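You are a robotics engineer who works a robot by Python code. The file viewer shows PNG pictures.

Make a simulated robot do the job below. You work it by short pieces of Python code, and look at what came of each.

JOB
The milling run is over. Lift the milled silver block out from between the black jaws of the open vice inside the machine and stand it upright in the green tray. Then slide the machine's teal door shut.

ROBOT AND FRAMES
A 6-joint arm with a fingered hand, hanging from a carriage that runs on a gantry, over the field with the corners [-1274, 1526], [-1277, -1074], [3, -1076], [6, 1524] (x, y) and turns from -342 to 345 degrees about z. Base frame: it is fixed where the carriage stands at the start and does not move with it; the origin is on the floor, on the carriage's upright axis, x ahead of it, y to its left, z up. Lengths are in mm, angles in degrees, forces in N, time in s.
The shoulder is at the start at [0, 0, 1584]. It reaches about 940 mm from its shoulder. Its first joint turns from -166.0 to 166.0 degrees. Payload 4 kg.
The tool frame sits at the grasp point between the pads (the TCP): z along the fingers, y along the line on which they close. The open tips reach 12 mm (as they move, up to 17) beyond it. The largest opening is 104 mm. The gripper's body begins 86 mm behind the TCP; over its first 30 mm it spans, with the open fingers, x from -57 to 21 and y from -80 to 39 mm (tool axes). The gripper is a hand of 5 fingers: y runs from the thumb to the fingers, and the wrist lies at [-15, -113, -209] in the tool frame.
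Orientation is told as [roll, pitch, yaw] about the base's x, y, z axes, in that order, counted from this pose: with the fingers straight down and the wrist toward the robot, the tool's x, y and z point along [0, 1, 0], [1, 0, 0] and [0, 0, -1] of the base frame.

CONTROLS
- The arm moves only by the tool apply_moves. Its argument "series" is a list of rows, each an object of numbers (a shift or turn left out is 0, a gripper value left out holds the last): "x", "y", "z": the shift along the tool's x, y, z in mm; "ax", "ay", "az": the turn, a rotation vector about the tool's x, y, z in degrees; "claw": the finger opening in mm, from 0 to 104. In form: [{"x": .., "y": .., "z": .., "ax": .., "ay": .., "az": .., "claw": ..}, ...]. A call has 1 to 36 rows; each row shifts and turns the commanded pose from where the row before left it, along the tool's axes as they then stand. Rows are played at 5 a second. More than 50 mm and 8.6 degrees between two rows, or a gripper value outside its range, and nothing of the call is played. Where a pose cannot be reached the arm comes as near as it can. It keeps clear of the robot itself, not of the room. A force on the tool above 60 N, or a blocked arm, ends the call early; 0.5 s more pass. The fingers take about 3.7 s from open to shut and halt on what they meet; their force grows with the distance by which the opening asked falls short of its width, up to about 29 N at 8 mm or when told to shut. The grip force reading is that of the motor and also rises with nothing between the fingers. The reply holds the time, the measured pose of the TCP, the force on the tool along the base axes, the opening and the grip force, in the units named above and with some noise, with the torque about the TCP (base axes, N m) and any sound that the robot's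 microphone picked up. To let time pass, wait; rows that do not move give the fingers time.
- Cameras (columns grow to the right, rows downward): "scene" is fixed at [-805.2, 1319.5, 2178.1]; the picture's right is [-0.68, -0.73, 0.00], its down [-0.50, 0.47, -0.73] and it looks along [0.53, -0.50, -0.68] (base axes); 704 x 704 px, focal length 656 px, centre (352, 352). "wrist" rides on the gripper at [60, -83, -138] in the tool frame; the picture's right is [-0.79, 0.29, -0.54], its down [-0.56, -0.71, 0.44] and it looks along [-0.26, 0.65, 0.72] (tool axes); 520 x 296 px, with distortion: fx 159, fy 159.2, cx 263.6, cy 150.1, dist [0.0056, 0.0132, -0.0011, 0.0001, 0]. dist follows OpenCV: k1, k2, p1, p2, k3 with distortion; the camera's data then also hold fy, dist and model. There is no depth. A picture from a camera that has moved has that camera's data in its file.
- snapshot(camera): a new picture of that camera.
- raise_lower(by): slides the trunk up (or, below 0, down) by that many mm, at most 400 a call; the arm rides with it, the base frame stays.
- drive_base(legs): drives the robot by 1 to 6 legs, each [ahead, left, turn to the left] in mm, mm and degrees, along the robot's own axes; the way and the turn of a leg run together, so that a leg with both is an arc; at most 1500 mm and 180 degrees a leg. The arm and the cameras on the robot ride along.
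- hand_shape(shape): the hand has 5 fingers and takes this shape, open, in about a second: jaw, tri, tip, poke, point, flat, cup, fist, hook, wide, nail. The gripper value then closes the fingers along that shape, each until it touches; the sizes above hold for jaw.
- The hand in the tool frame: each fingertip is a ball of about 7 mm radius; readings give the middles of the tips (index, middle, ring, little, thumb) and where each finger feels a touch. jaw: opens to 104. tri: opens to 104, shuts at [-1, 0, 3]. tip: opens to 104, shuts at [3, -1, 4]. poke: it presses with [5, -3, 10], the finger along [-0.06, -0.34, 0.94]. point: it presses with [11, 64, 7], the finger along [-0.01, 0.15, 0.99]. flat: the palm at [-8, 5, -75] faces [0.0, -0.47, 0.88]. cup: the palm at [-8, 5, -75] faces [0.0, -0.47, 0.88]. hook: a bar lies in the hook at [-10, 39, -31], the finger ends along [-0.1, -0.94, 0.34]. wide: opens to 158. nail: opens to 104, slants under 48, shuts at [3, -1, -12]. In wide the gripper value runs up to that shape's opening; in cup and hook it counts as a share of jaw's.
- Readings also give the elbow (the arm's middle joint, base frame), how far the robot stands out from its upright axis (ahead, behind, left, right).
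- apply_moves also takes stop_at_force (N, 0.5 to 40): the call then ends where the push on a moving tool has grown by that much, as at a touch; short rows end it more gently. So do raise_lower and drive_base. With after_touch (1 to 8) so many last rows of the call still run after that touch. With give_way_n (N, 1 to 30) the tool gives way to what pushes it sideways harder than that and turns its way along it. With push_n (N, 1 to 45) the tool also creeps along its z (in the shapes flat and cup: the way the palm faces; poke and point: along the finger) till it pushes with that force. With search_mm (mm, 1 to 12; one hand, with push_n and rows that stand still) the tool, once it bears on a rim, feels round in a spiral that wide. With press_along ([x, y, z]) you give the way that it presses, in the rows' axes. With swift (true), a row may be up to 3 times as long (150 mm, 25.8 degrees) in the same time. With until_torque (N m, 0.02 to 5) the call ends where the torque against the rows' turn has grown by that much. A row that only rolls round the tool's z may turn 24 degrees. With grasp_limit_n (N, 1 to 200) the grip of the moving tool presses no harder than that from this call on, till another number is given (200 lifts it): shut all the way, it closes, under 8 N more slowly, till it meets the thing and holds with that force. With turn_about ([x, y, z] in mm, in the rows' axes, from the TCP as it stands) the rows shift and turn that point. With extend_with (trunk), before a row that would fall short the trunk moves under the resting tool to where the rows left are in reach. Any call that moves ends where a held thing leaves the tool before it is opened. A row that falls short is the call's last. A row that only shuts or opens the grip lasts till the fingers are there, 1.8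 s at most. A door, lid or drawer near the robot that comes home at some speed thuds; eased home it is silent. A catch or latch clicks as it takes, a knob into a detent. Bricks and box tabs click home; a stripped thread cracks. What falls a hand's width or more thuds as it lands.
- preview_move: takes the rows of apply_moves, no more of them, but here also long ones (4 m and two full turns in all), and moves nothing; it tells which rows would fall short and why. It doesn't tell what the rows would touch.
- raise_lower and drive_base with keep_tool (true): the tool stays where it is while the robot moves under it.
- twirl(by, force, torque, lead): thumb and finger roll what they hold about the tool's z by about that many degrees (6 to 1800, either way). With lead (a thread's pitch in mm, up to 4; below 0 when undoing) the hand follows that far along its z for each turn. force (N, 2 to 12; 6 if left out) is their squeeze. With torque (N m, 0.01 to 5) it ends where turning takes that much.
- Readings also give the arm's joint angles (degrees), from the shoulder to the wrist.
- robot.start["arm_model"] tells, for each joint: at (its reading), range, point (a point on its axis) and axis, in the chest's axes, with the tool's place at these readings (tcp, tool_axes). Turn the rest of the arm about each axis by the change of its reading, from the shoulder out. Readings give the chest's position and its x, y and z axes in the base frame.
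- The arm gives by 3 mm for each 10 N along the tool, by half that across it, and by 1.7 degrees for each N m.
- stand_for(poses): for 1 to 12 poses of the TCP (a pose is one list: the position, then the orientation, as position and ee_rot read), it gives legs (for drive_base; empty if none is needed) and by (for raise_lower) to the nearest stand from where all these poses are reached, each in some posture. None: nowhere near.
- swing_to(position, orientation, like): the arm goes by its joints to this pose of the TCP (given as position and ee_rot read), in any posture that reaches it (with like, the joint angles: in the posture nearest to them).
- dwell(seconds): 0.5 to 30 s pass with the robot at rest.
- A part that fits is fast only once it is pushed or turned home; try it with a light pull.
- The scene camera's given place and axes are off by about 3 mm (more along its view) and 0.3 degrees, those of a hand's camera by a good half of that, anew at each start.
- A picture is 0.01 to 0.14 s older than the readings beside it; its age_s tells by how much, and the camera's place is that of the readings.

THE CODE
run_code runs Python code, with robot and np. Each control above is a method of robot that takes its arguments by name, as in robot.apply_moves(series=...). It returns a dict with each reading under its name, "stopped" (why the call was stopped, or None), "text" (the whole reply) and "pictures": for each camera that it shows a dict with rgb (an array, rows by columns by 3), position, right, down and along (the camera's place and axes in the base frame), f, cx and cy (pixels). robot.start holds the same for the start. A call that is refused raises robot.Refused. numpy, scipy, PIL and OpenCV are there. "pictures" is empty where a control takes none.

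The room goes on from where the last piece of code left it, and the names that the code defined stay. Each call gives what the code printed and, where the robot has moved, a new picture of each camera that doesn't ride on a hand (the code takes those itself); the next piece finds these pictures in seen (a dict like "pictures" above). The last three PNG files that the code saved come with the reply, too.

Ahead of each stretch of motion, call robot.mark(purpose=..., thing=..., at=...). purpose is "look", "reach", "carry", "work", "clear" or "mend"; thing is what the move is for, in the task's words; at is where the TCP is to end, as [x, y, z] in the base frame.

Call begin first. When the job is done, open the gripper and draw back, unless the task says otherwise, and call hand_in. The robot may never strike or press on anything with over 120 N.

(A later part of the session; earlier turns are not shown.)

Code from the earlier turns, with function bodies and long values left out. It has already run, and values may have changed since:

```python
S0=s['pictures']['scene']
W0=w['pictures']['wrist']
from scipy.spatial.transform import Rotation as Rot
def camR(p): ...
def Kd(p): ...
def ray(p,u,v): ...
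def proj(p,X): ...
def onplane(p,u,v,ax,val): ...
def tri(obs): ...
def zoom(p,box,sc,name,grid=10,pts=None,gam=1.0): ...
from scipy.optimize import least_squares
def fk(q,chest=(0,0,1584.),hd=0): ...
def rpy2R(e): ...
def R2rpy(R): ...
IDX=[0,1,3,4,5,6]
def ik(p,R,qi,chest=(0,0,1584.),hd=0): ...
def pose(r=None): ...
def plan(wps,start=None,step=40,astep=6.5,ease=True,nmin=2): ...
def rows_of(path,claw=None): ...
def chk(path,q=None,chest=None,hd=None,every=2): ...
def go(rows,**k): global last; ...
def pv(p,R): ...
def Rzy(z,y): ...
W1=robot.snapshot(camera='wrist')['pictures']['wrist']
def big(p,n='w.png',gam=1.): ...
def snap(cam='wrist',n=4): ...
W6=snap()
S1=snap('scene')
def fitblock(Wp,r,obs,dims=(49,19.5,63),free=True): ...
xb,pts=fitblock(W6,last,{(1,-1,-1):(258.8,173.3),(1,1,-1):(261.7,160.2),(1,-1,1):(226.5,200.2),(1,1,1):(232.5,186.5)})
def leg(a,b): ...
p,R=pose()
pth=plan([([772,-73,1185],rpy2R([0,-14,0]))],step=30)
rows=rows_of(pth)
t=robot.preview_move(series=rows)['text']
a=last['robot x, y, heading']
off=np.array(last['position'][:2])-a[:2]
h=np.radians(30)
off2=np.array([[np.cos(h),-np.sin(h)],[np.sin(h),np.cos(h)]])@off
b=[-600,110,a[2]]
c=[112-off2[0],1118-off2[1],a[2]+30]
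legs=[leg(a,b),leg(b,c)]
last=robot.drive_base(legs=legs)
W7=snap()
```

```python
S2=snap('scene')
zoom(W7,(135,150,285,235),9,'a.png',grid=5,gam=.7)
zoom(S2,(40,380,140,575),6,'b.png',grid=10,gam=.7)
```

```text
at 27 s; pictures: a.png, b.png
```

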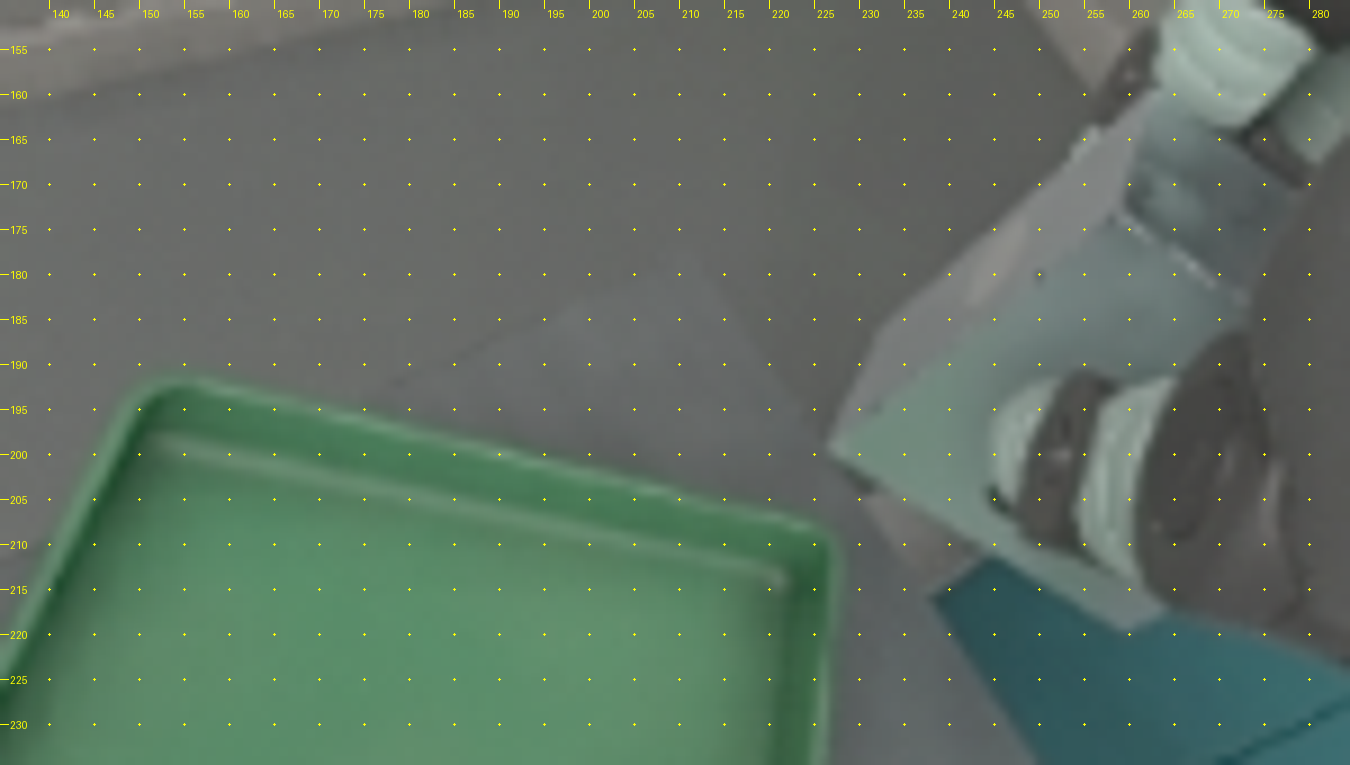

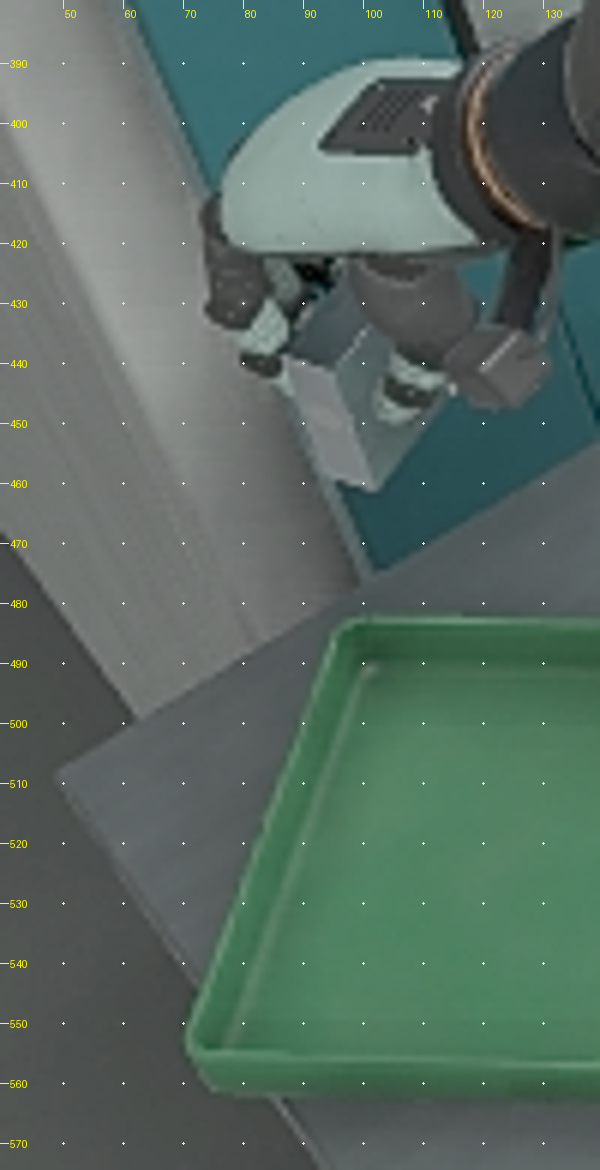

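```python
print('rim1',tri([(S2,97,483.3),(W7,226.6,209.2)]))
print('rim2',tri([(S2,71.8,553.6),(W7,151.5,192.5)]))
print('floor corner',tri([(S2,101,491),(W7,221,213.7)]))
print('table corner',tri([(S2,48.3,508.5),(W7,211.5,177)]))
print('door corner?',tri([(S2,101.5,474.5),(W7,238,216)]))
xb,pts=fitblock(W7,last,{(1,-1,-1):(258.5,173.3),(1,1,-1):(262,160),(1,-1,1):(226.3,199.8),(1,1,1):(232.3,186),(-1,-1,1):(260,220)},dims=(48,19.5,61))
p,R=pose();Rb=Rot.from_rotvec(np.radians(xb[3:6])).as_matrix()
C={k:p+R@(xb[:3]+Rb@(np.array(k)*[24,9.75,xb[6]/2])) for k in [(a,b,c) for a in(1,-1) for b in(1,-1) for c in(1,-1)]}
for k in C: print(k,proj(S2,C[k]).round(1))
zoom(S2,(70,415,130,475),16,'b.png',grid=5,gam=.7,pts=[proj(S2,c)[0] for c in C.values()])
```

```text
rim1 (array([ 249.3, 1136.9,  921.7]), [3.2, 3.2])
rim2 (array([ 124.7, 1260. ,  916.2]), [3.0, 3.0])
floor corner (array([ 242.5, 1137. ,  899.3]), [2.9, 2.9])
table corner (array([ 299.1, 1247.1,  876.8]), [2.5, 2.5])
door corner? (array([ 321.1, 1103.8,  852. ]), [7.0, 7.0])
fit [-8.5 -5.  10.3 12.7  1.   1.  60.1] res [-0.5  0.   0.2 -0.5  0.1 -0.2 -0.2  0.5 -0.1 -0.3 -1.  -0.3  0.5  0.7]
block down axis in base [ 0.011  0.028 -1.   ] bottom centre in tool [ -7.9 -11.6  39.6]
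(1, 1, 1) [[ 96.9 459.9]]
(1, 1, -1) [[ 89.4 440. ]]
(1, -1, 1) [[105.6 462.4]]
(1, -1, -1) [[ 98.4 442.6]]
(-1, 1, 1) [[110.7 441.8]]
(-1, 1, -1) [[103.9 422. ]]
(-1, -1, 1) [[119.3 444.3]]
(-1, -1, -1) [[112.7 424.4]]
at 27 s; pictures: b.png
```

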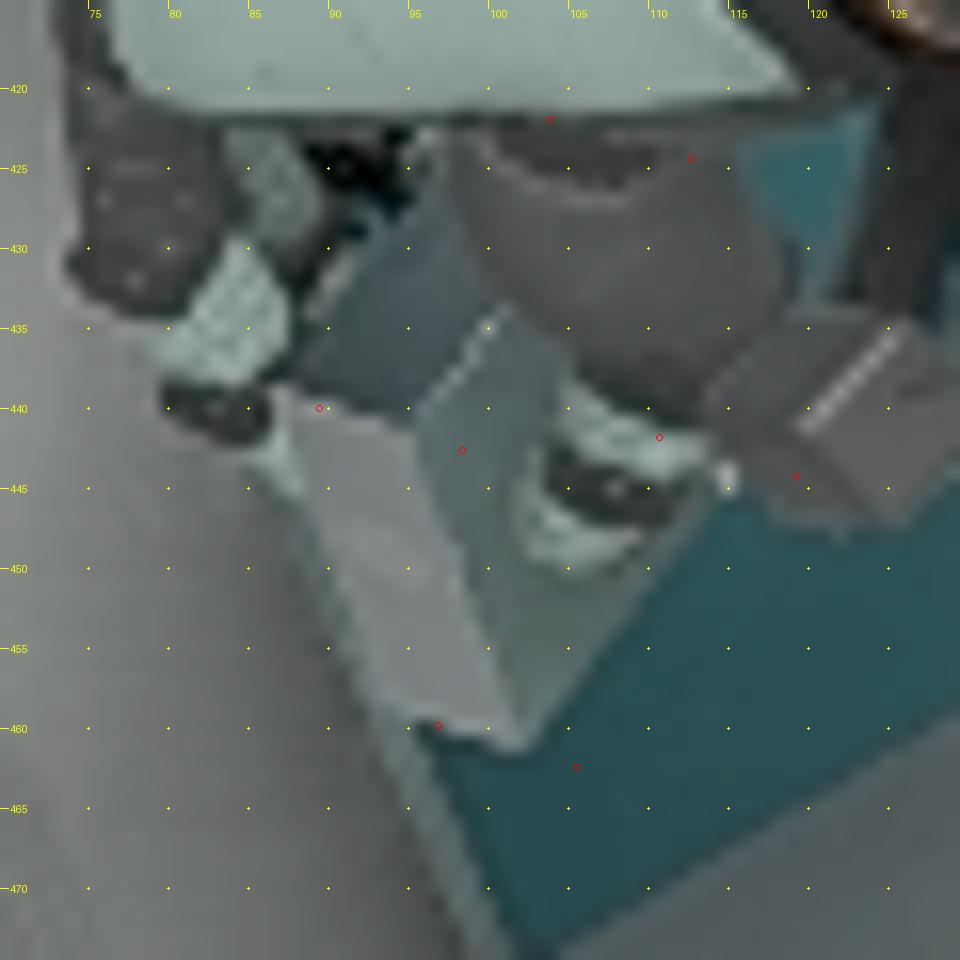

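```python
known=[(C[(1,1,1)],(93.5,459)),(C[(1,1,-1)],(86.6,438.8)),(C[(1,-1,1)],(102,461.5)),(C[(1,-1,-1)],(95.4,441.4)),
 ([813.8,-43.4,1075.2],(319.4,167.8)),([813.8,-109.8,1075.1],(333.7,161.4)),([781.7,-76.3,993.3],(332.7,189)),([854.3,-103,1161.5],(323.6,135.4)),([288.8,253.6,979.4],(360.7,293.3))]
def adj(S,x):
    Rr=Rot.from_rotvec(np.radians(x[:3])).as_matrix();d=dict(S)
    for k in('right','down','along'): d[k]=Rr@S0[k]
    d['position']=S0['position']+x[3:];return d
s=least_squares(lambda x: np.r_[np.concatenate([(proj(adj(S2,x),X)[0]-uv)/.6 for X,uv in known]),x[:3]/.3,x[3:]/3.5],np.zeros(6));xc=s.x;print(xc.round(2),s.fun.round(1))
Sc=adj(S2,xc)
print('rim1',tri([(Sc,97,483.3),(W7,226.6,209.2)]))
print('rim2',tri([(Sc,71.8,553.6),(W7,151.5,192.5)]))
print('floor corner',tri([(Sc,101,491),(W7,221,213.7)]))
print('table corner',tri([(Sc,48.3,508.5),(W7,211.5,177)]))
L=(onplane(Sc,399,630.5,2,0)+onplane(Sc,150,664,2,0))/2;print('legs mid',L)
for h in (870,880,890,900): print(h,np.mean([onplane(Sc,u,v,2,h) for u,v in [(177,692),(439.5,472),(48.3,508.5),(296,358)]],0))
print('tray rim',[onplane(Sc,u,v,2,912).round().tolist() for u,v in [(96,483),(223,485),(211,559),(71,555)]],'other block',onplane(Sc,192.7,495.2,2,948))
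print('door corner',tri([(Sc,321.6,364),(W0,166.3,189.6),(W1,123.5,168.3)]))
print('handle lower root',tri([(Sc,304.5,297),(W0,129,60)]))
```

```text
[-0.07  0.18 -0.14 -0.81 -0.37  0.2 ] [ 0.3 -0.4 -0.7  0.2  0.7 -0.2 -0.4  0.2 -0.3 -0.1 -0.5  0.4  0.1 -0.1
  0.3 -0.2  0.7  0.2 -0.2  0.6 -0.5 -0.2 -0.1  0.1]
rim1 (array([ 245.4, 1134.8,  921.8]), [0.5, 0.5])
rim2 (array([ 122.6, 1258. ,  914.4]), [0.4, 0.4])
floor corner (array([ 241.6, 1134.6,  895.4]), [0.9, 0.9])
table corner (array([ 290.4, 1243.8,  883. ]), [0.9, 0.9])
legs mid [ 18.94167831 875.78075134   0.        ]
870 [ 25.4005085  871.63602749 870.        ]
880 [ 19.0456695  875.05645732 880.        ]
890 [ 12.6908305  878.47688715 890.        ]
900 [  6.3359915  881.89731699 900.        ]
tray rim [[255.0, 1134.0, 912.0], [50.0, 922.0, 912.0], [-88.0, 1049.0, 912.0], [122.0, 1260.0, 912.0]] other block [ 49.16059588 998.32526623 948.        ]
door corner (array([373.9, 346.7, 691.6]), [1.9, 1.7, 1.7])
handle lower root (array([ 366.9,  404. , 1001.7]), [0.2, 0.2])
at 27 s; pictures: none, as the robot has not moved
```

```python
Rp=rpy2R([0,0,32])@Rot.from_rotvec(np.radians([12.3,0.7,0])).as_matrix().T;print(R2rpy(Rp))
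robot.mark(purpose='carry',thing='milled silver block',at=[103,1121,928])
pth=plan([([103,1121,950],Rp)],step=35);chk(pth)
rows=rows_of(pth);t=robot.preview_move(series=rows)['text'];print(t)
assert 'would fall short' not in t
go(rows)
W8=snap();big(W8,gam=.8)
zoom(W8,(200,140,300,240),11,'a.png',grid=5,gam=.7)
```

```text
[ -0.71095496 -12.29968827  32.07660575]
0 [ 116. 1127. 1186.] [ -1.  58.  72.   5. -79.  -4.] 0.0 el [-251.  898. 1181.] w1 [ -70. 1008. 1311.] w2 [ -16. 1033. 1362.]
2 [ 114. 1126. 1152.] [ -0.  55.  72.   2. -77.  -2.] 0.0 el [-258.  891. 1161.] w1 [ -71. 1003. 1281.] w2 [ -17. 1032. 1328.]
4 [ 110. 1124. 1085.] [ -0.  49.  71.  -0. -70.  -0.] 0.0 el [-275.  879. 1129.] w1 [ -76.  997. 1223.] w2 [ -18. 1031. 1262.]
6 [ 107. 1123. 1018.] [ -0.  45.  68.  -1. -63.  -0.] 0.0 el [-290.  870. 1106.] w1 [ -82.  992. 1167.] w2 [ -20. 1029. 1197.]
8 [ 104. 1121.  961.] [  0.  42.  63.  -1. -56.  -0.] 0.0 el [-299.  864. 1092.] w1 [ -86.  989. 1121.] w2 [ -22. 1028. 1141.]
9 [ 103. 1121.  950.] [  0.  42.  62.  -1. -54.  -1.] 0.0 el [-301.  863. 1091.] w1 [ -87.  988. 1112.] w2 [ -22. 1028. 1130.]
every row is in reach
fingertips at the last pose, as now bent (base frame): [[110.0, 1133.0, 947.0], [120.0, 1120.0, 948.0], [128.0, 1105.0, 952.0], [131.0, 1086.0, 963.0], [88.0, 1113.0, 942.0]]
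time: 29.6
position: [101.8, 1121.4, 948.6]
ee_rot: [-0.4, -12.3, 32.2]
ft_force: [-0.6, -0.3, -1.9]
torque: [-0.02, 0.03, 0.0]
width: 11.7
grasp_force: 11.9
shape: jaw
fingertips: [[7.5, 11.5, 3.8], [-10.1, 12.3, 4.7], [-27.0, 12.6, 1.3], [-45.1, 8.3, -12.6], [0.5, -19.2, 3.2]]
touch: [[7.0, 7.1, 2.3], [-10.4, 7.5, 4.2], [-26.9, 6.6, -0.2], -, [0.7, -13.9, 4.0]]
joint angles: [0.0, 41.8, 0.0, 61.6, -1.9, -54.2, 0.0]
elbow: [-300.2, 863.2, 1090.0]
joints allow a turn about the tool's z of: [50.0, -40.0]
trunk travel left (down, up): [-295.0, 303.0]
robot x, y, heading: [-539.3, 719.3, 30.4]
stands out: [803.0, 94.0, 104.0, 94.0]
chest position: [-541.3, 722.2, 1345.3]
chest axes: [[0.8637, 0.5041, -0.0001], [-0.5041, 0.8637, 0.0], [0.0001, 0.0001, 1.0]]
at 30 s; pictures: scene, w.png, a.png
```

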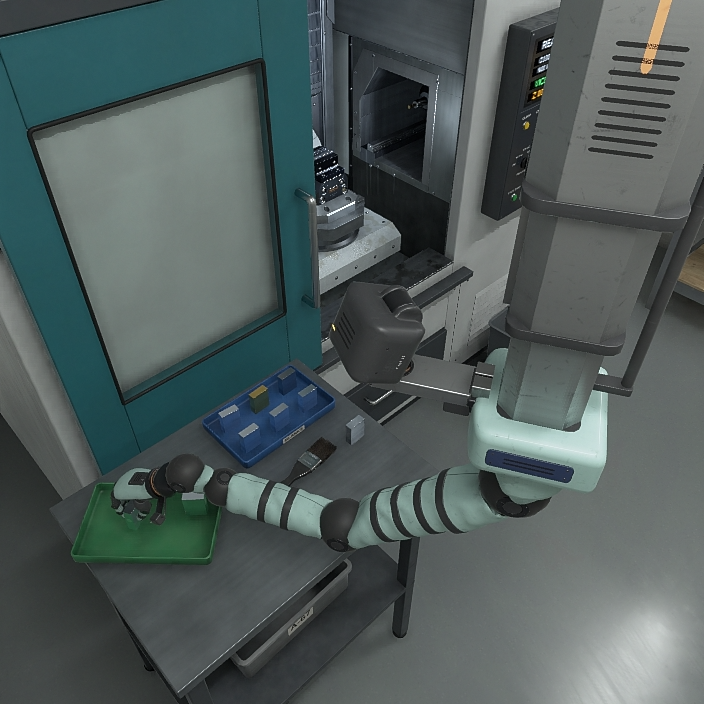

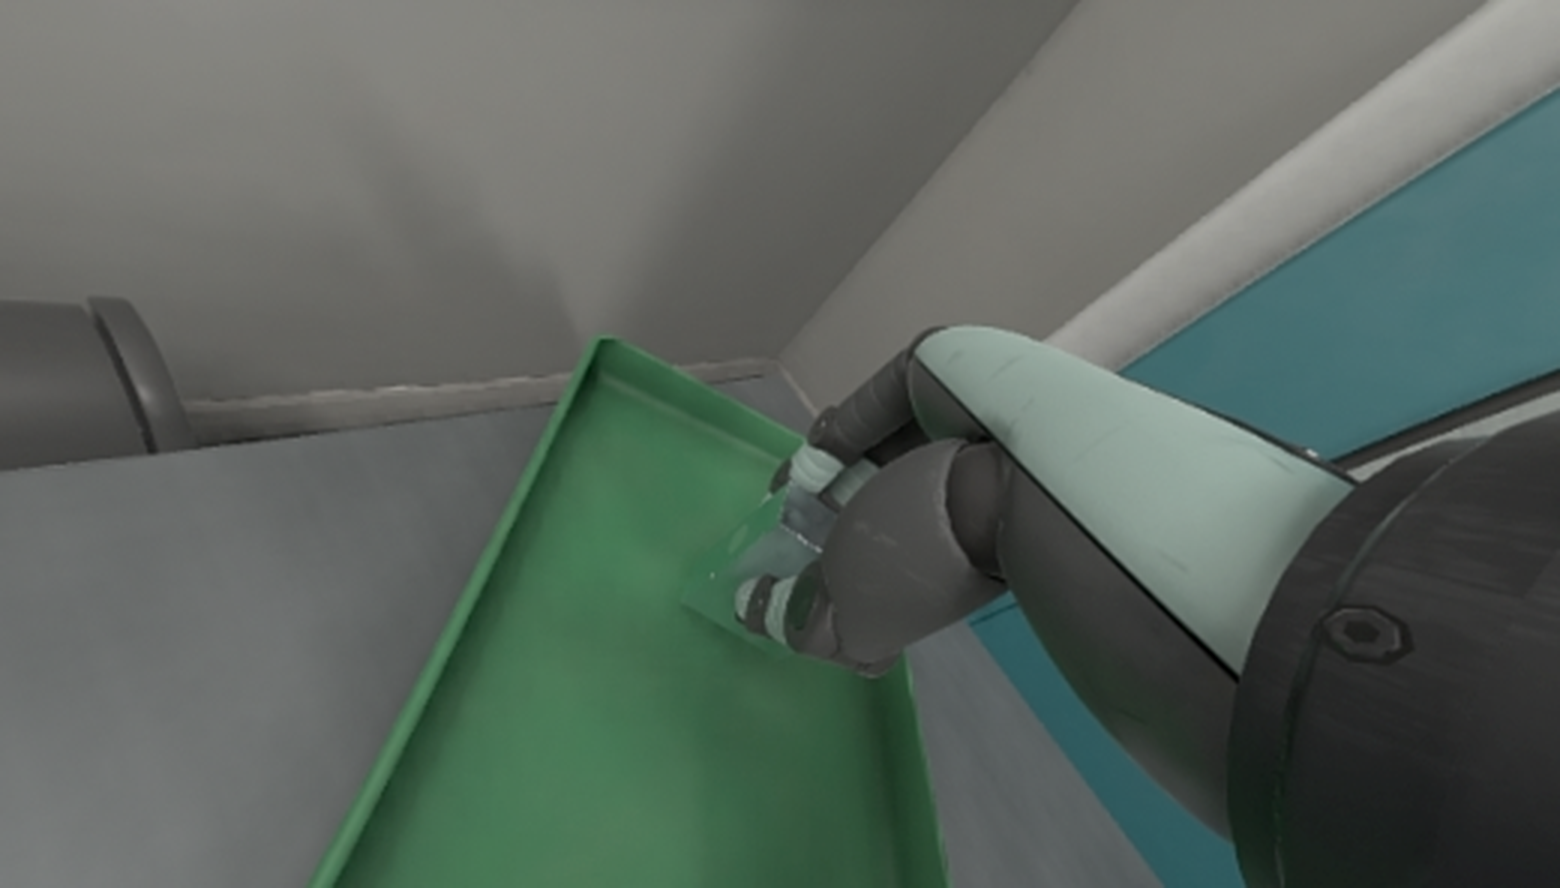

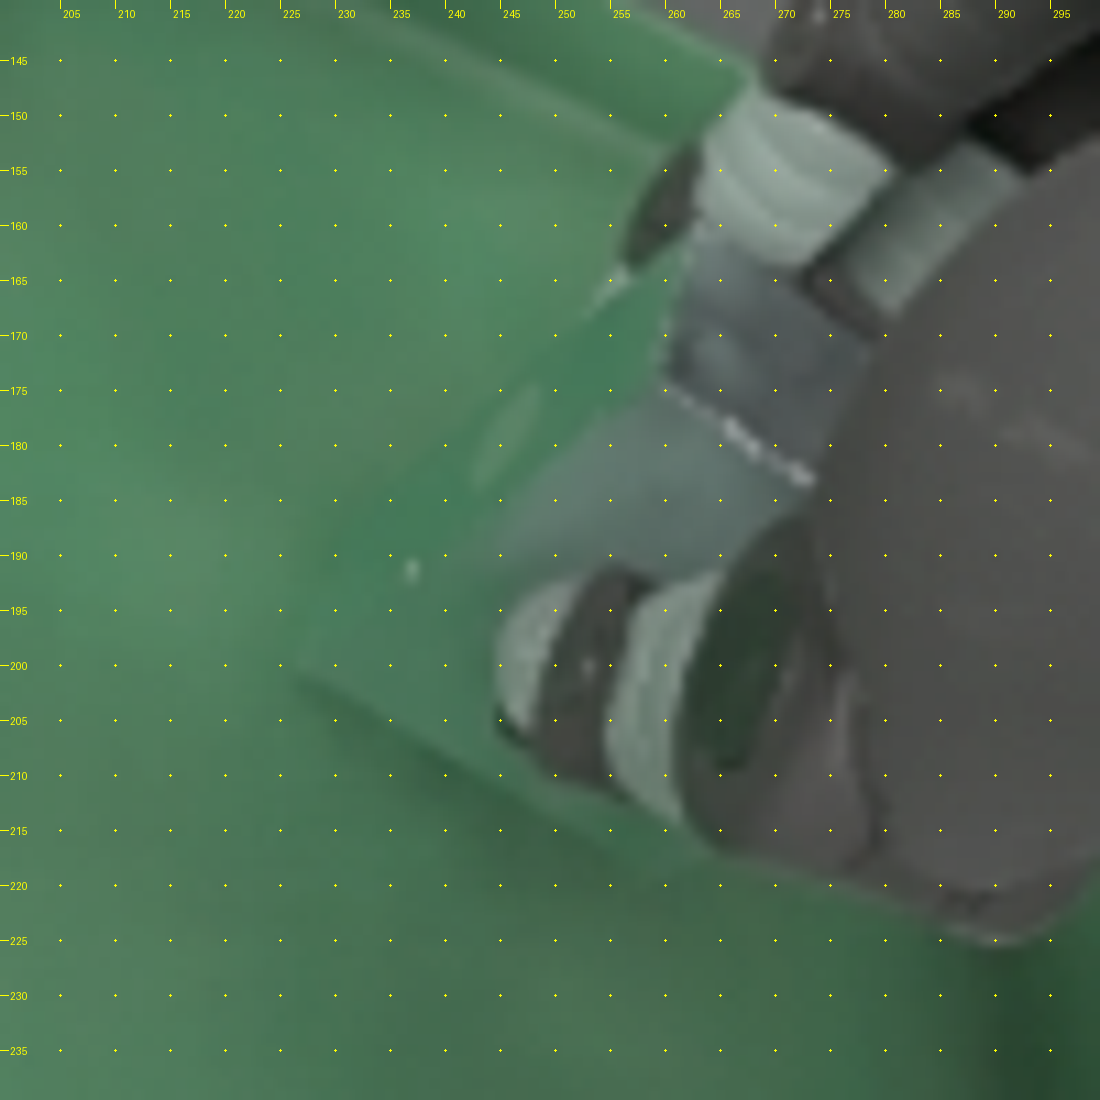

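```python
print('rim2',tri([(Sc,71.8,553.6),(W7,151.5,192.5),(W8,201,112.5)]),'table',tri([(Sc,48.3,508.5),(W7,211.5,177),(W8,258,124)]))
p,R=pose()
robot.mark(purpose='carry',thing='milled silver block',at=[102,1121,926])
go(rows_of(plan([(p+[0,0,-34],R)],step=2,ease=False)),stop_at_force=2.5)
W9=snap()
zoom(W9,(200,140,300,240),11,'a.png',grid=5,gam=.7)
```

```text
rim2 (array([ 124.5, 1258.1,  910.7]), [0.6, 1.5, 0.9]) table (array([ 292.4, 1245.4,  878.6]), [2.0, 1.8, 3.1])
time: 33.1
position: [104.1, 1120.6, 922.9]
ee_rot: [-0.4, -12.3, 32.2]
ft_force: [0.6, 0.3, -0.6]
torque: [0.0, 0.02, 0.01]
width: 11.2
grasp_force: 11.5
shape: jaw
fingertips: [[5.8, 12.4, 3.6], [-10.1, 12.3, 4.7], [-27.0, 12.6, 1.3], [-45.1, 8.3, -12.6], [-0.4, -19.2, 4.1]]
touch: [[7.6, 6.4, 2.9], [-9.9, 6.2, 4.4], [-26.9, 6.8, 0.3], -, [-0.7, -12.7, 3.6]]
joint angles: [0.1, 41.5, 0.0, 57.8, -1.8, -50.0, -0.2]
elbow: [-301.9, 860.2, 1089.5]
joints allow a turn about the tool's z of: [50.0, -40.0]
trunk travel left (down, up): [-295.0, 303.0]
robot x, y, heading: [-539.3, 719.3, 30.4]
stands out: [803.0, 94.0, 104.0, 94.0]
chest position: [-541.2, 722.3, 1345.3]
chest axes: [[0.8637, 0.5041, 0.0], [-0.5041, 0.8637, 0.0], [0.0, 0.0, 1.0]]
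stopped in row 15: the force on the tool changed by as much as was asked; the commanded pose now lies on the row's line, as far along as the tool got
at 33 s; pictures: scene, a.png
```

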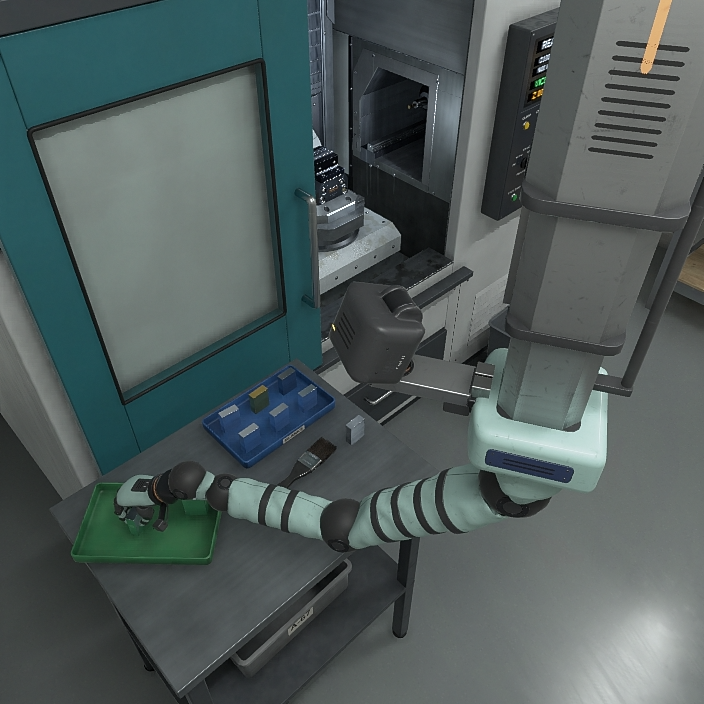

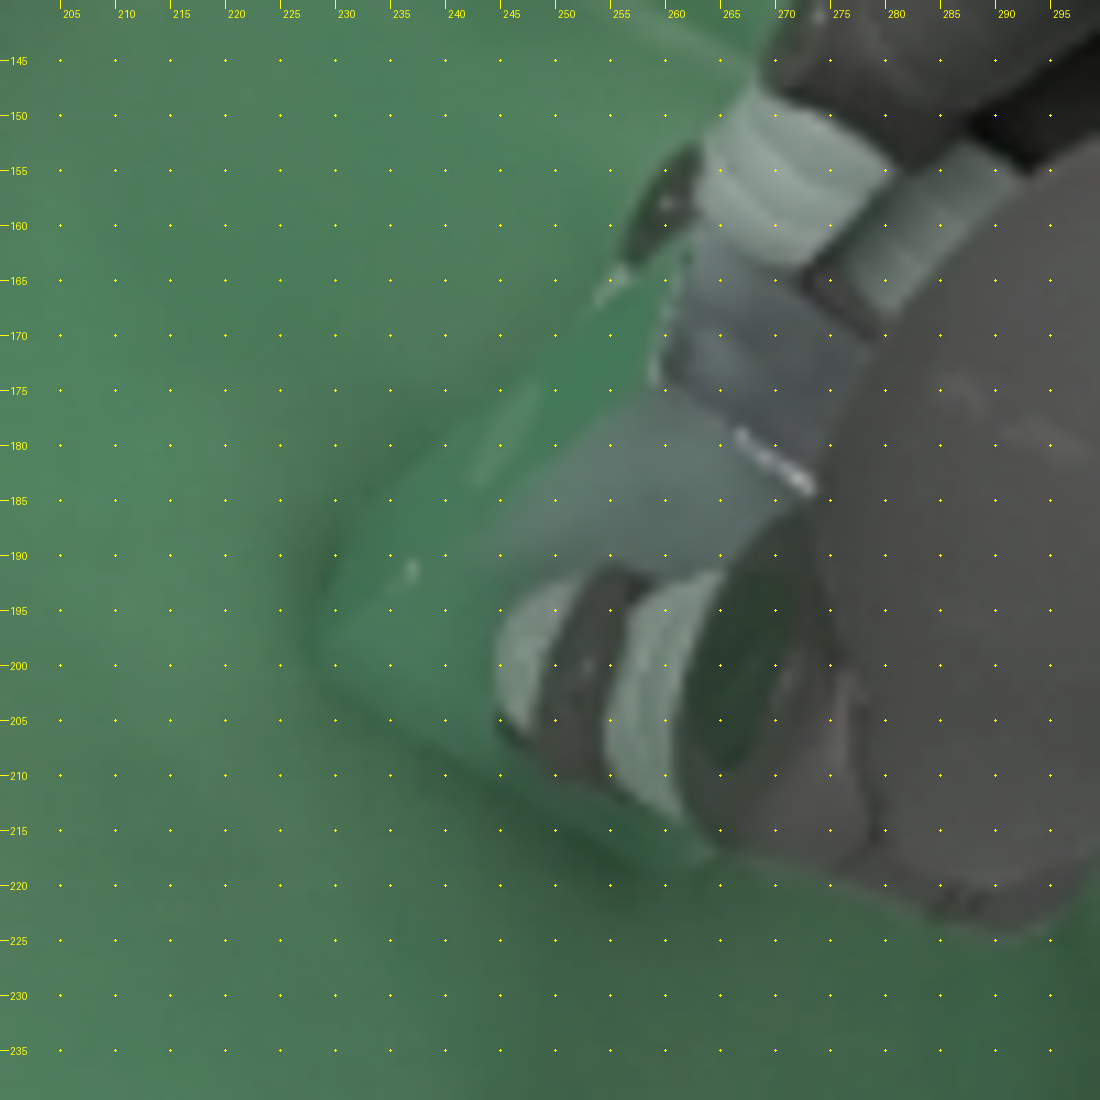

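```python
for n,(u,v) in dict(bar_up=(312,200),bar_mid=(314.3,250),bar_lo=(316,304)).items(): print(n,onplane(Sc,u,v,1,403).round())
def sweep(Rd,chest,z,hd=0):
    best=None
    for qi in ([0,40,0,80,0,-30,90],[0,40,0,80,0,-30,-90]):
        q,e=ik(np.array([330,403,z]),Rd,qi,chest,hd)
        if best is None or e<best[1]: best=(q,e)
    q=best[0]
    for y in (403,220,40,-140,-330):
        q,e=ik(np.array([330,y,z]),Rd,q,chest,hd);pts=fk(q,chest,hd)[2];print('  ',y,q[IDX].round(),round(e,1),pts[3].round(),pts[4].round())
for sg,ch in ((1,(-400,-100,1345)),(1,(-440,-60,1345)),(-1,(-420,160,1345))):
    Rd=Rzy([1,0,0],[0,sg,0]);print(sg,ch);sweep(Rd,ch,1170)
print('from here, hand kept over the table:')
for sg in (1,-1):
    Rd=Rzy([1,0,0],[0,sg,0]);p,R=pose()
    pth=plan([(p+[0,0,70],R),([200,820,1170],Rd)]);print(sg);chk(pth,every=4)
```

```text
bar_up [ 315.  403. 1338.]
bar_mid [ 315.  403. 1189.]
bar_lo [ 318.  403. 1005.]
1 (-400, -100, 1345)
   403 [-37.  54.  48.  -0. -12. -90.] 0.0 [-139.   95. 1154.] [  60.  244. 1169.]
   220 [-19.  38.  80. -20. -26. -81.] 0.0 [-155.  -16. 1070.] [  68.   60. 1151.]
   40 [  3.  34.  88. -45. -24. -68.] 0.0 [-157. -113. 1056.] [  71. -126. 1156.]
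   -140 [ 24.  41.  78. -64. -13. -65.] 0.0 [-149. -211. 1085.] [  65. -305. 1169.]
   -330 [ 40.  65.  27. -77.  -0. -89.] 0.0 [-129. -331. 1217.] [  58. -490. 1185.]
1 (-440, -60, 1345)
   403 [-31.  57.  42.  -6.  -9. -89.] 0.0 [-153.  114. 1171.] [  59.  243. 1173.]
   220 [-13.  42.  72. -26. -22. -80.] 0.0 [-168.    4. 1091.] [  66.   59. 1156.]
   40 [  7.  41.  76. -47. -19. -71.] 0.0 [-168.  -95. 1085.] [  67. -125. 1161.]
   -140 [ 26.  50.  59. -64.  -8. -73.] 0.0 [-160. -196. 1131.] [  61. -303. 1174.]
   -330 [ 40.  71.  14. -70.   1. -95.] 29.0 [-157. -294. 1257.] [  30. -447. 1197.]
-1 (-420, 160, 1345)
   403 [-40.  68.  14.  73.   1.  98.] 15.2 [-141.  390. 1237.] [  43.  542. 1165.]
   220 [-27.  70.   2.  74.   9. 108.] 36.7 [ -94.  326. 1252.] [ 104.  427. 1140.]
   40 [-11.  68.   2.  66.  17. 111.] 68.1 [ -64.  228. 1237.] [ 150.  268. 1117.]
   -140 [ 10.  67.   2.  43.  26. 107.] 70.5 [ -63.  100. 1236.] [ 151.   63. 1114.]
   -330 [35. 72.  2.  2. 17. 91.] 14.0 [-116.  -51. 1268.] [  70. -180. 1166.]
from here, hand kept over the table:
1
0 [ 104. 1121.  923.] [  0.  42.  58.  -2. -50.  -0.] 0.0 el [-301.  861. 1089.] w1 [ -86.  985. 1091.] w2 [ -20. 1026. 1103.]
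4 [ 105. 1118. 1019.] [ -2.  43.  71.   5. -61. -12.] 0.0 el [-301.  872. 1094.] w1 [ -98.  998. 1160.] w2 [ -34. 1031. 1192.]
8 [ 116. 1083. 1089.] [ -2.  39.  84.  13. -60. -42.] 0.0 el [-316.  866. 1079.] w1 [-126.  987. 1184.] w2 [ -63. 1007. 1226.]
12 [ 141. 1006. 1139.] [  8.  34.  95.  -8. -53. -52.] 0.0 el [-316.  813. 1055.] w1 [-117.  893. 1181.] w2 [ -65.  926. 1229.]
16 [ 177.  891. 1166.] [ 28.  33.  93. -38. -35. -57.] 0.0 el [-303.  733. 1052.] w1 [ -84.  742. 1168.] w2 [ -36.  792. 1205.]
19 [ 200.  820. 1170.] [ 38.  37.  84. -49. -21. -67.] 0.0 el [-289.  687. 1066.] w1 [ -61.  654. 1159.] w2 [  -9.  707. 1185.]
-1
0 [ 104. 1121.  923.] [  0.  42.  58.  -2. -50.  -0.] 0.0 el [-301.  861. 1089.] w1 [ -86.  985. 1091.] w2 [ -20. 1026. 1103.]
4 [ 104. 1120. 1012.] [ -0.  41.  72.   1. -59.   3.] 0.0 el [-305.  862. 1086.] w1 [ -97.  985. 1148.] w2 [ -35. 1020. 1178.]
8 [ 110. 1101. 1069.] [ -3.  35.  84.  18. -50.   9.] 0.0 el [-336.  859. 1059.] w1 [-143.  987. 1146.] w2 [ -75. 1003. 1182.]
12 [ 123. 1062. 1113.] [ -6.  32.  89.  33. -36.  18.] 0.0 el [-354.  858. 1046.] w1 [-168.  994. 1140.] w2 [ -97.  992. 1173.]
16 [ 142. 1001. 1145.] [ -6.  32.  87.  46. -23.  32.] 0.0 el [-354.  861. 1048.] w1 [-167. 1000. 1134.] w2 [ -95.  983. 1160.]
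20 [ 168.  920. 1164.] [ -4.  36.  78.  57. -12.  50.] 0.0 el [-332.  865. 1065.] w1 [-134. 1000. 1135.] w2 [ -66.  968. 1153.]
24 [ 197.  829. 1170.] [ 1. 44. 64. 66. -7. 72.] 0.0 el [-289.  864. 1102.] w1 [ -76.  985. 1144.] w2 [ -15.  937. 1154.]
25 [ 200.  820. 1170.] [ 2. 45. 63. 67. -7. 74.] 0.0 el [-285.  864. 1107.] w1 [ -69.  982. 1146.] w2 [  -9.  933. 1155.]
at 33 s; pictures: none, as the robot has not moved
```

```python
def Rz(a): return Rot.from_euler('z',a,degrees=True).as_matrix()
Rd=Rzy([1,0,0],[0,1,0]);stand=np.array([-350,-130]);pre=np.array([225,403,1170.])
a=last['robot x, y, heading'];dth=11
rel=Rz(-dth)@np.r_[pre[:2]-stand,0];tgt=np.array([a[0],a[1],1170])+rel;print(tgt)
p,R=pose()
pth=plan([(p+[0,0,65],R),(tgt,Rz(-dth)@Rd)],step=22,astep=7.5);chk(pth,every=3)
rows=rows_of(pth);t=robot.preview_move(series=rows)['text'];print(t)
assert 'would fall short' not in t
robot.mark(purpose='clear',thing='milled silver block',at=tgt.round().tolist())
go([dict(claw=68)]+rows)
S3=snap('scene');zoom(S3,(60,465,240,580),7,'a.png',grid=10,gam=.8)
```

```text
[ 126.83682502 1132.79211644 1170.        ]
0 [ 104. 1121.  923.] [  0.  42.  58.  -2. -50.  -0.] 0.0 el [-301.  861. 1089.] w1 [ -86.  985. 1091.] w2 [ -20. 1026. 1103.]
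3 [ 104. 1121.  968.] [  0.  43.  64.  -3. -57.   0.] 0.0 el [-297.  863. 1094.] w1 [ -83.  986. 1127.] w2 [ -20. 1026. 1149.]
6 [ 105. 1121. 1022.] [ -5.  43.  72.  15. -59. -24.] 0.0 el [-310.  884. 1094.] w1 [-114. 1021. 1160.] w2 [ -46. 1044. 1191.]
9 [ 108. 1123. 1072.] [-10.  42.  76.  30. -52. -54.] 0.0 el [-327.  904. 1093.] w1 [-148. 1055. 1177.] w2 [ -78. 1064. 1209.]
12 [ 113. 1126. 1115.] [-12.  41.  80.  31. -43. -74.] 0.0 el [-339.  907. 1085.] w1 [-169. 1063. 1177.] w2 [ -99. 1073. 1210.]
15 [ 121. 1130. 1151.] [-11.  38.  81.  23. -34. -89.] 0.0 el [-346.  897. 1073.] w1 [-172. 1052. 1163.] w2 [-105. 1070. 1198.]
18 [ 127. 1133. 1170.] [ -9.  37.  81.  15. -27. -97.] 0.0 el [-345.  885. 1067.] w1 [-165. 1035. 1149.] w2 [-100. 1061. 1185.]
every row is in reach
fingertips at the last pose, as now bent (base frame): [[131.0, 1145.0, 1164.0], [133.0, 1146.0, 1180.0], [129.0, 1147.0, 1197.0], [115.0, 1145.0, 1215.0], [124.0, 1115.0, 1170.0]]
time: 39.0
position: [125.4, 1135.4, 1170.8]
ee_rot: [-90.4, 0.2, 79.0]
ft_force: [-0.3, 0.1, 0.0]
torque: [0.01, 0.02, 0.02]
width: 66.7
grasp_force: 0.1
shape: jaw
fingertips: [[8.7, 40.7, 4.3], [-10.4, 40.8, 4.2], [-28.9, 41.1, 0.2], [-52.3, 40.8, -11.8], [0.2, -41.6, 3.0]]
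joint angles: [-9.8, 36.8, 0.0, 81.3, 15.9, -27.0, -97.8]
elbow: [-345.3, 885.5, 1062.3]
joints allow a turn about the tool's z of: [70.0, -60.0]
trunk travel left (down, up): [-295.0, 303.0]
robot x, y, heading: [-539.3, 719.3, 30.4]
stands out: [823.0, 94.0, 129.0, 94.0]
chest position: [-541.2, 722.3, 1345.3]
chest axes: [[0.8637, 0.5041, 0.0], [-0.5041, 0.8637, 0.0], [0.0, 0.0, 1.0]]
at 39 s; pictures: scene, a.png
```

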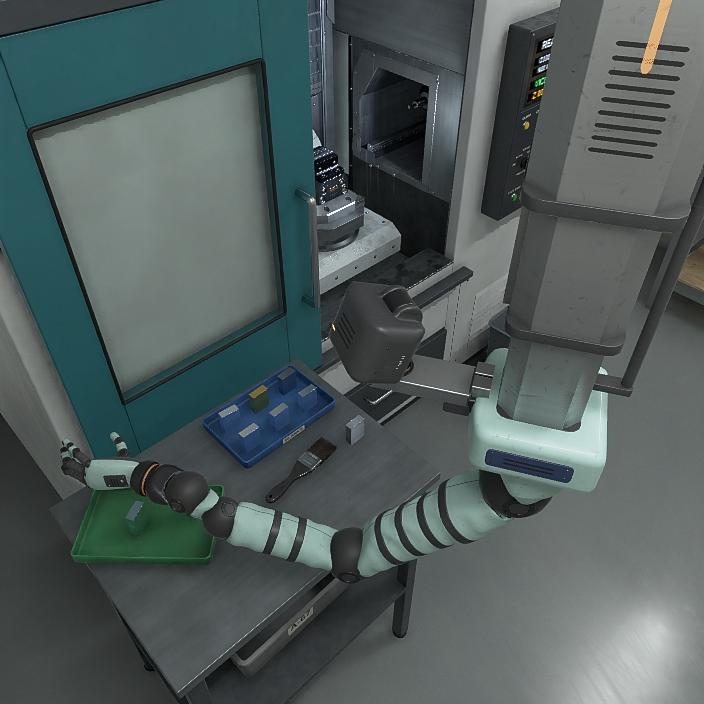

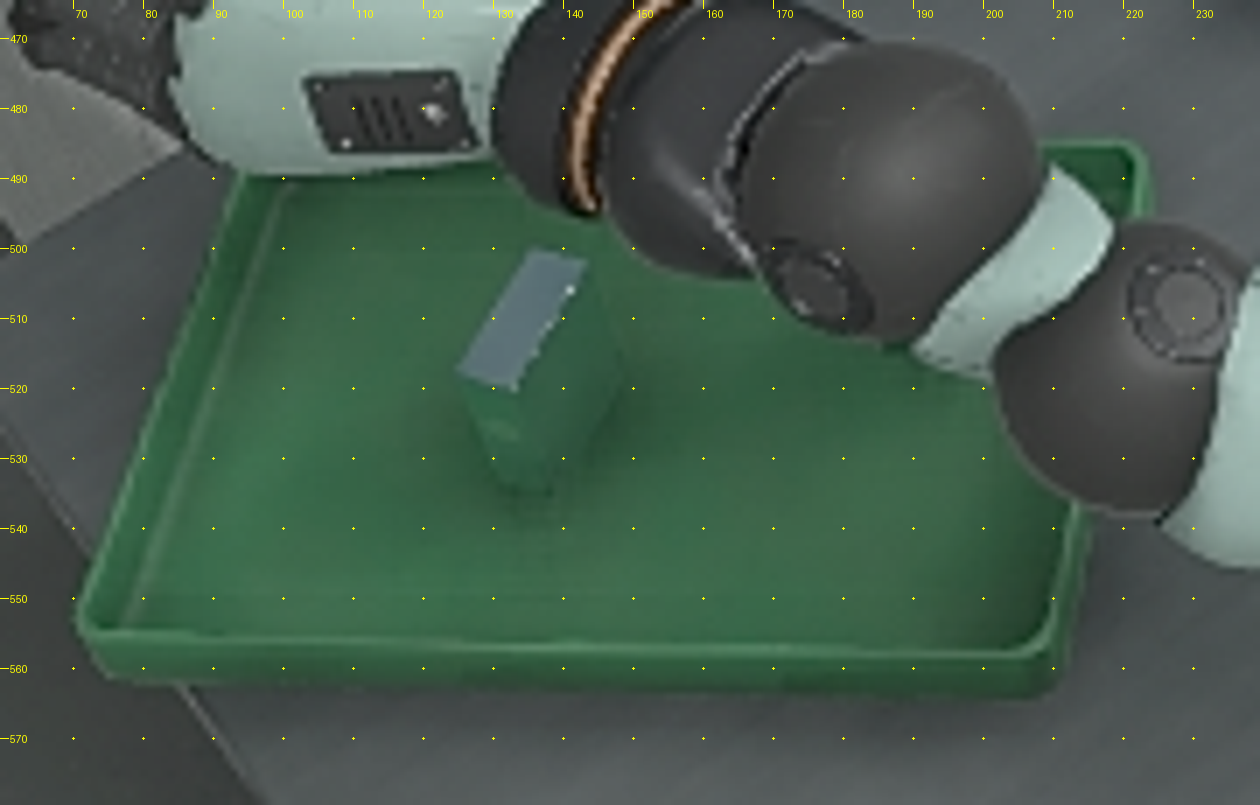

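```python
W10=snap()
a=last['robot x, y, heading']
robot.mark(purpose='reach',thing="handle of the machine's teal door",at=pre.tolist())
last=robot.drive_base(legs=[leg(a,[stand[0],stand[1],a[2]+dth])]);print(last['text'])
W11=snap();big(W11,gam=.8)
S4=adj(snap('scene'),xc);zoom(S4,(270,170,420,330),7,'a.png',grid=10,gam=.8)
```

```text
time: 43.7
position: [226.3, 407.8, 1171.0]
ee_rot: [-90.3, 0.2, 90.3]
ft_force: [0.7, 0.3, -0.4]
torque: [-0.01, -0.01, 0.0]
width: 66.7
grasp_force: 0.0
shape: jaw
fingertips: [[8.7, 40.7, 4.3], [-10.4, 40.8, 4.2], [-28.9, 41.1, 0.2], [-52.3, 40.8, -11.8], [0.2, -41.6, 3.0]]
joint angles: [-9.8, 36.8, 0.0, 81.3, 15.9, -27.0, -97.7]
elbow: [-189.6, 68.7, 1065.3]
trunk travel left (down, up): [-295.0, 303.0]
robot x, y, heading: [-346.3, -128.4, 41.7]
stands out: [823.0, 94.0, 129.0, 94.0]
chest position: [-346.6, -128.7, 1344.7]
chest axes: [[0.7475, 0.6642, 0.0001], [-0.6642, 0.7475, 0.0], [-0.0001, -0.0001, 1.0]]
at 44 s; pictures: scene, w.png, a.png
```

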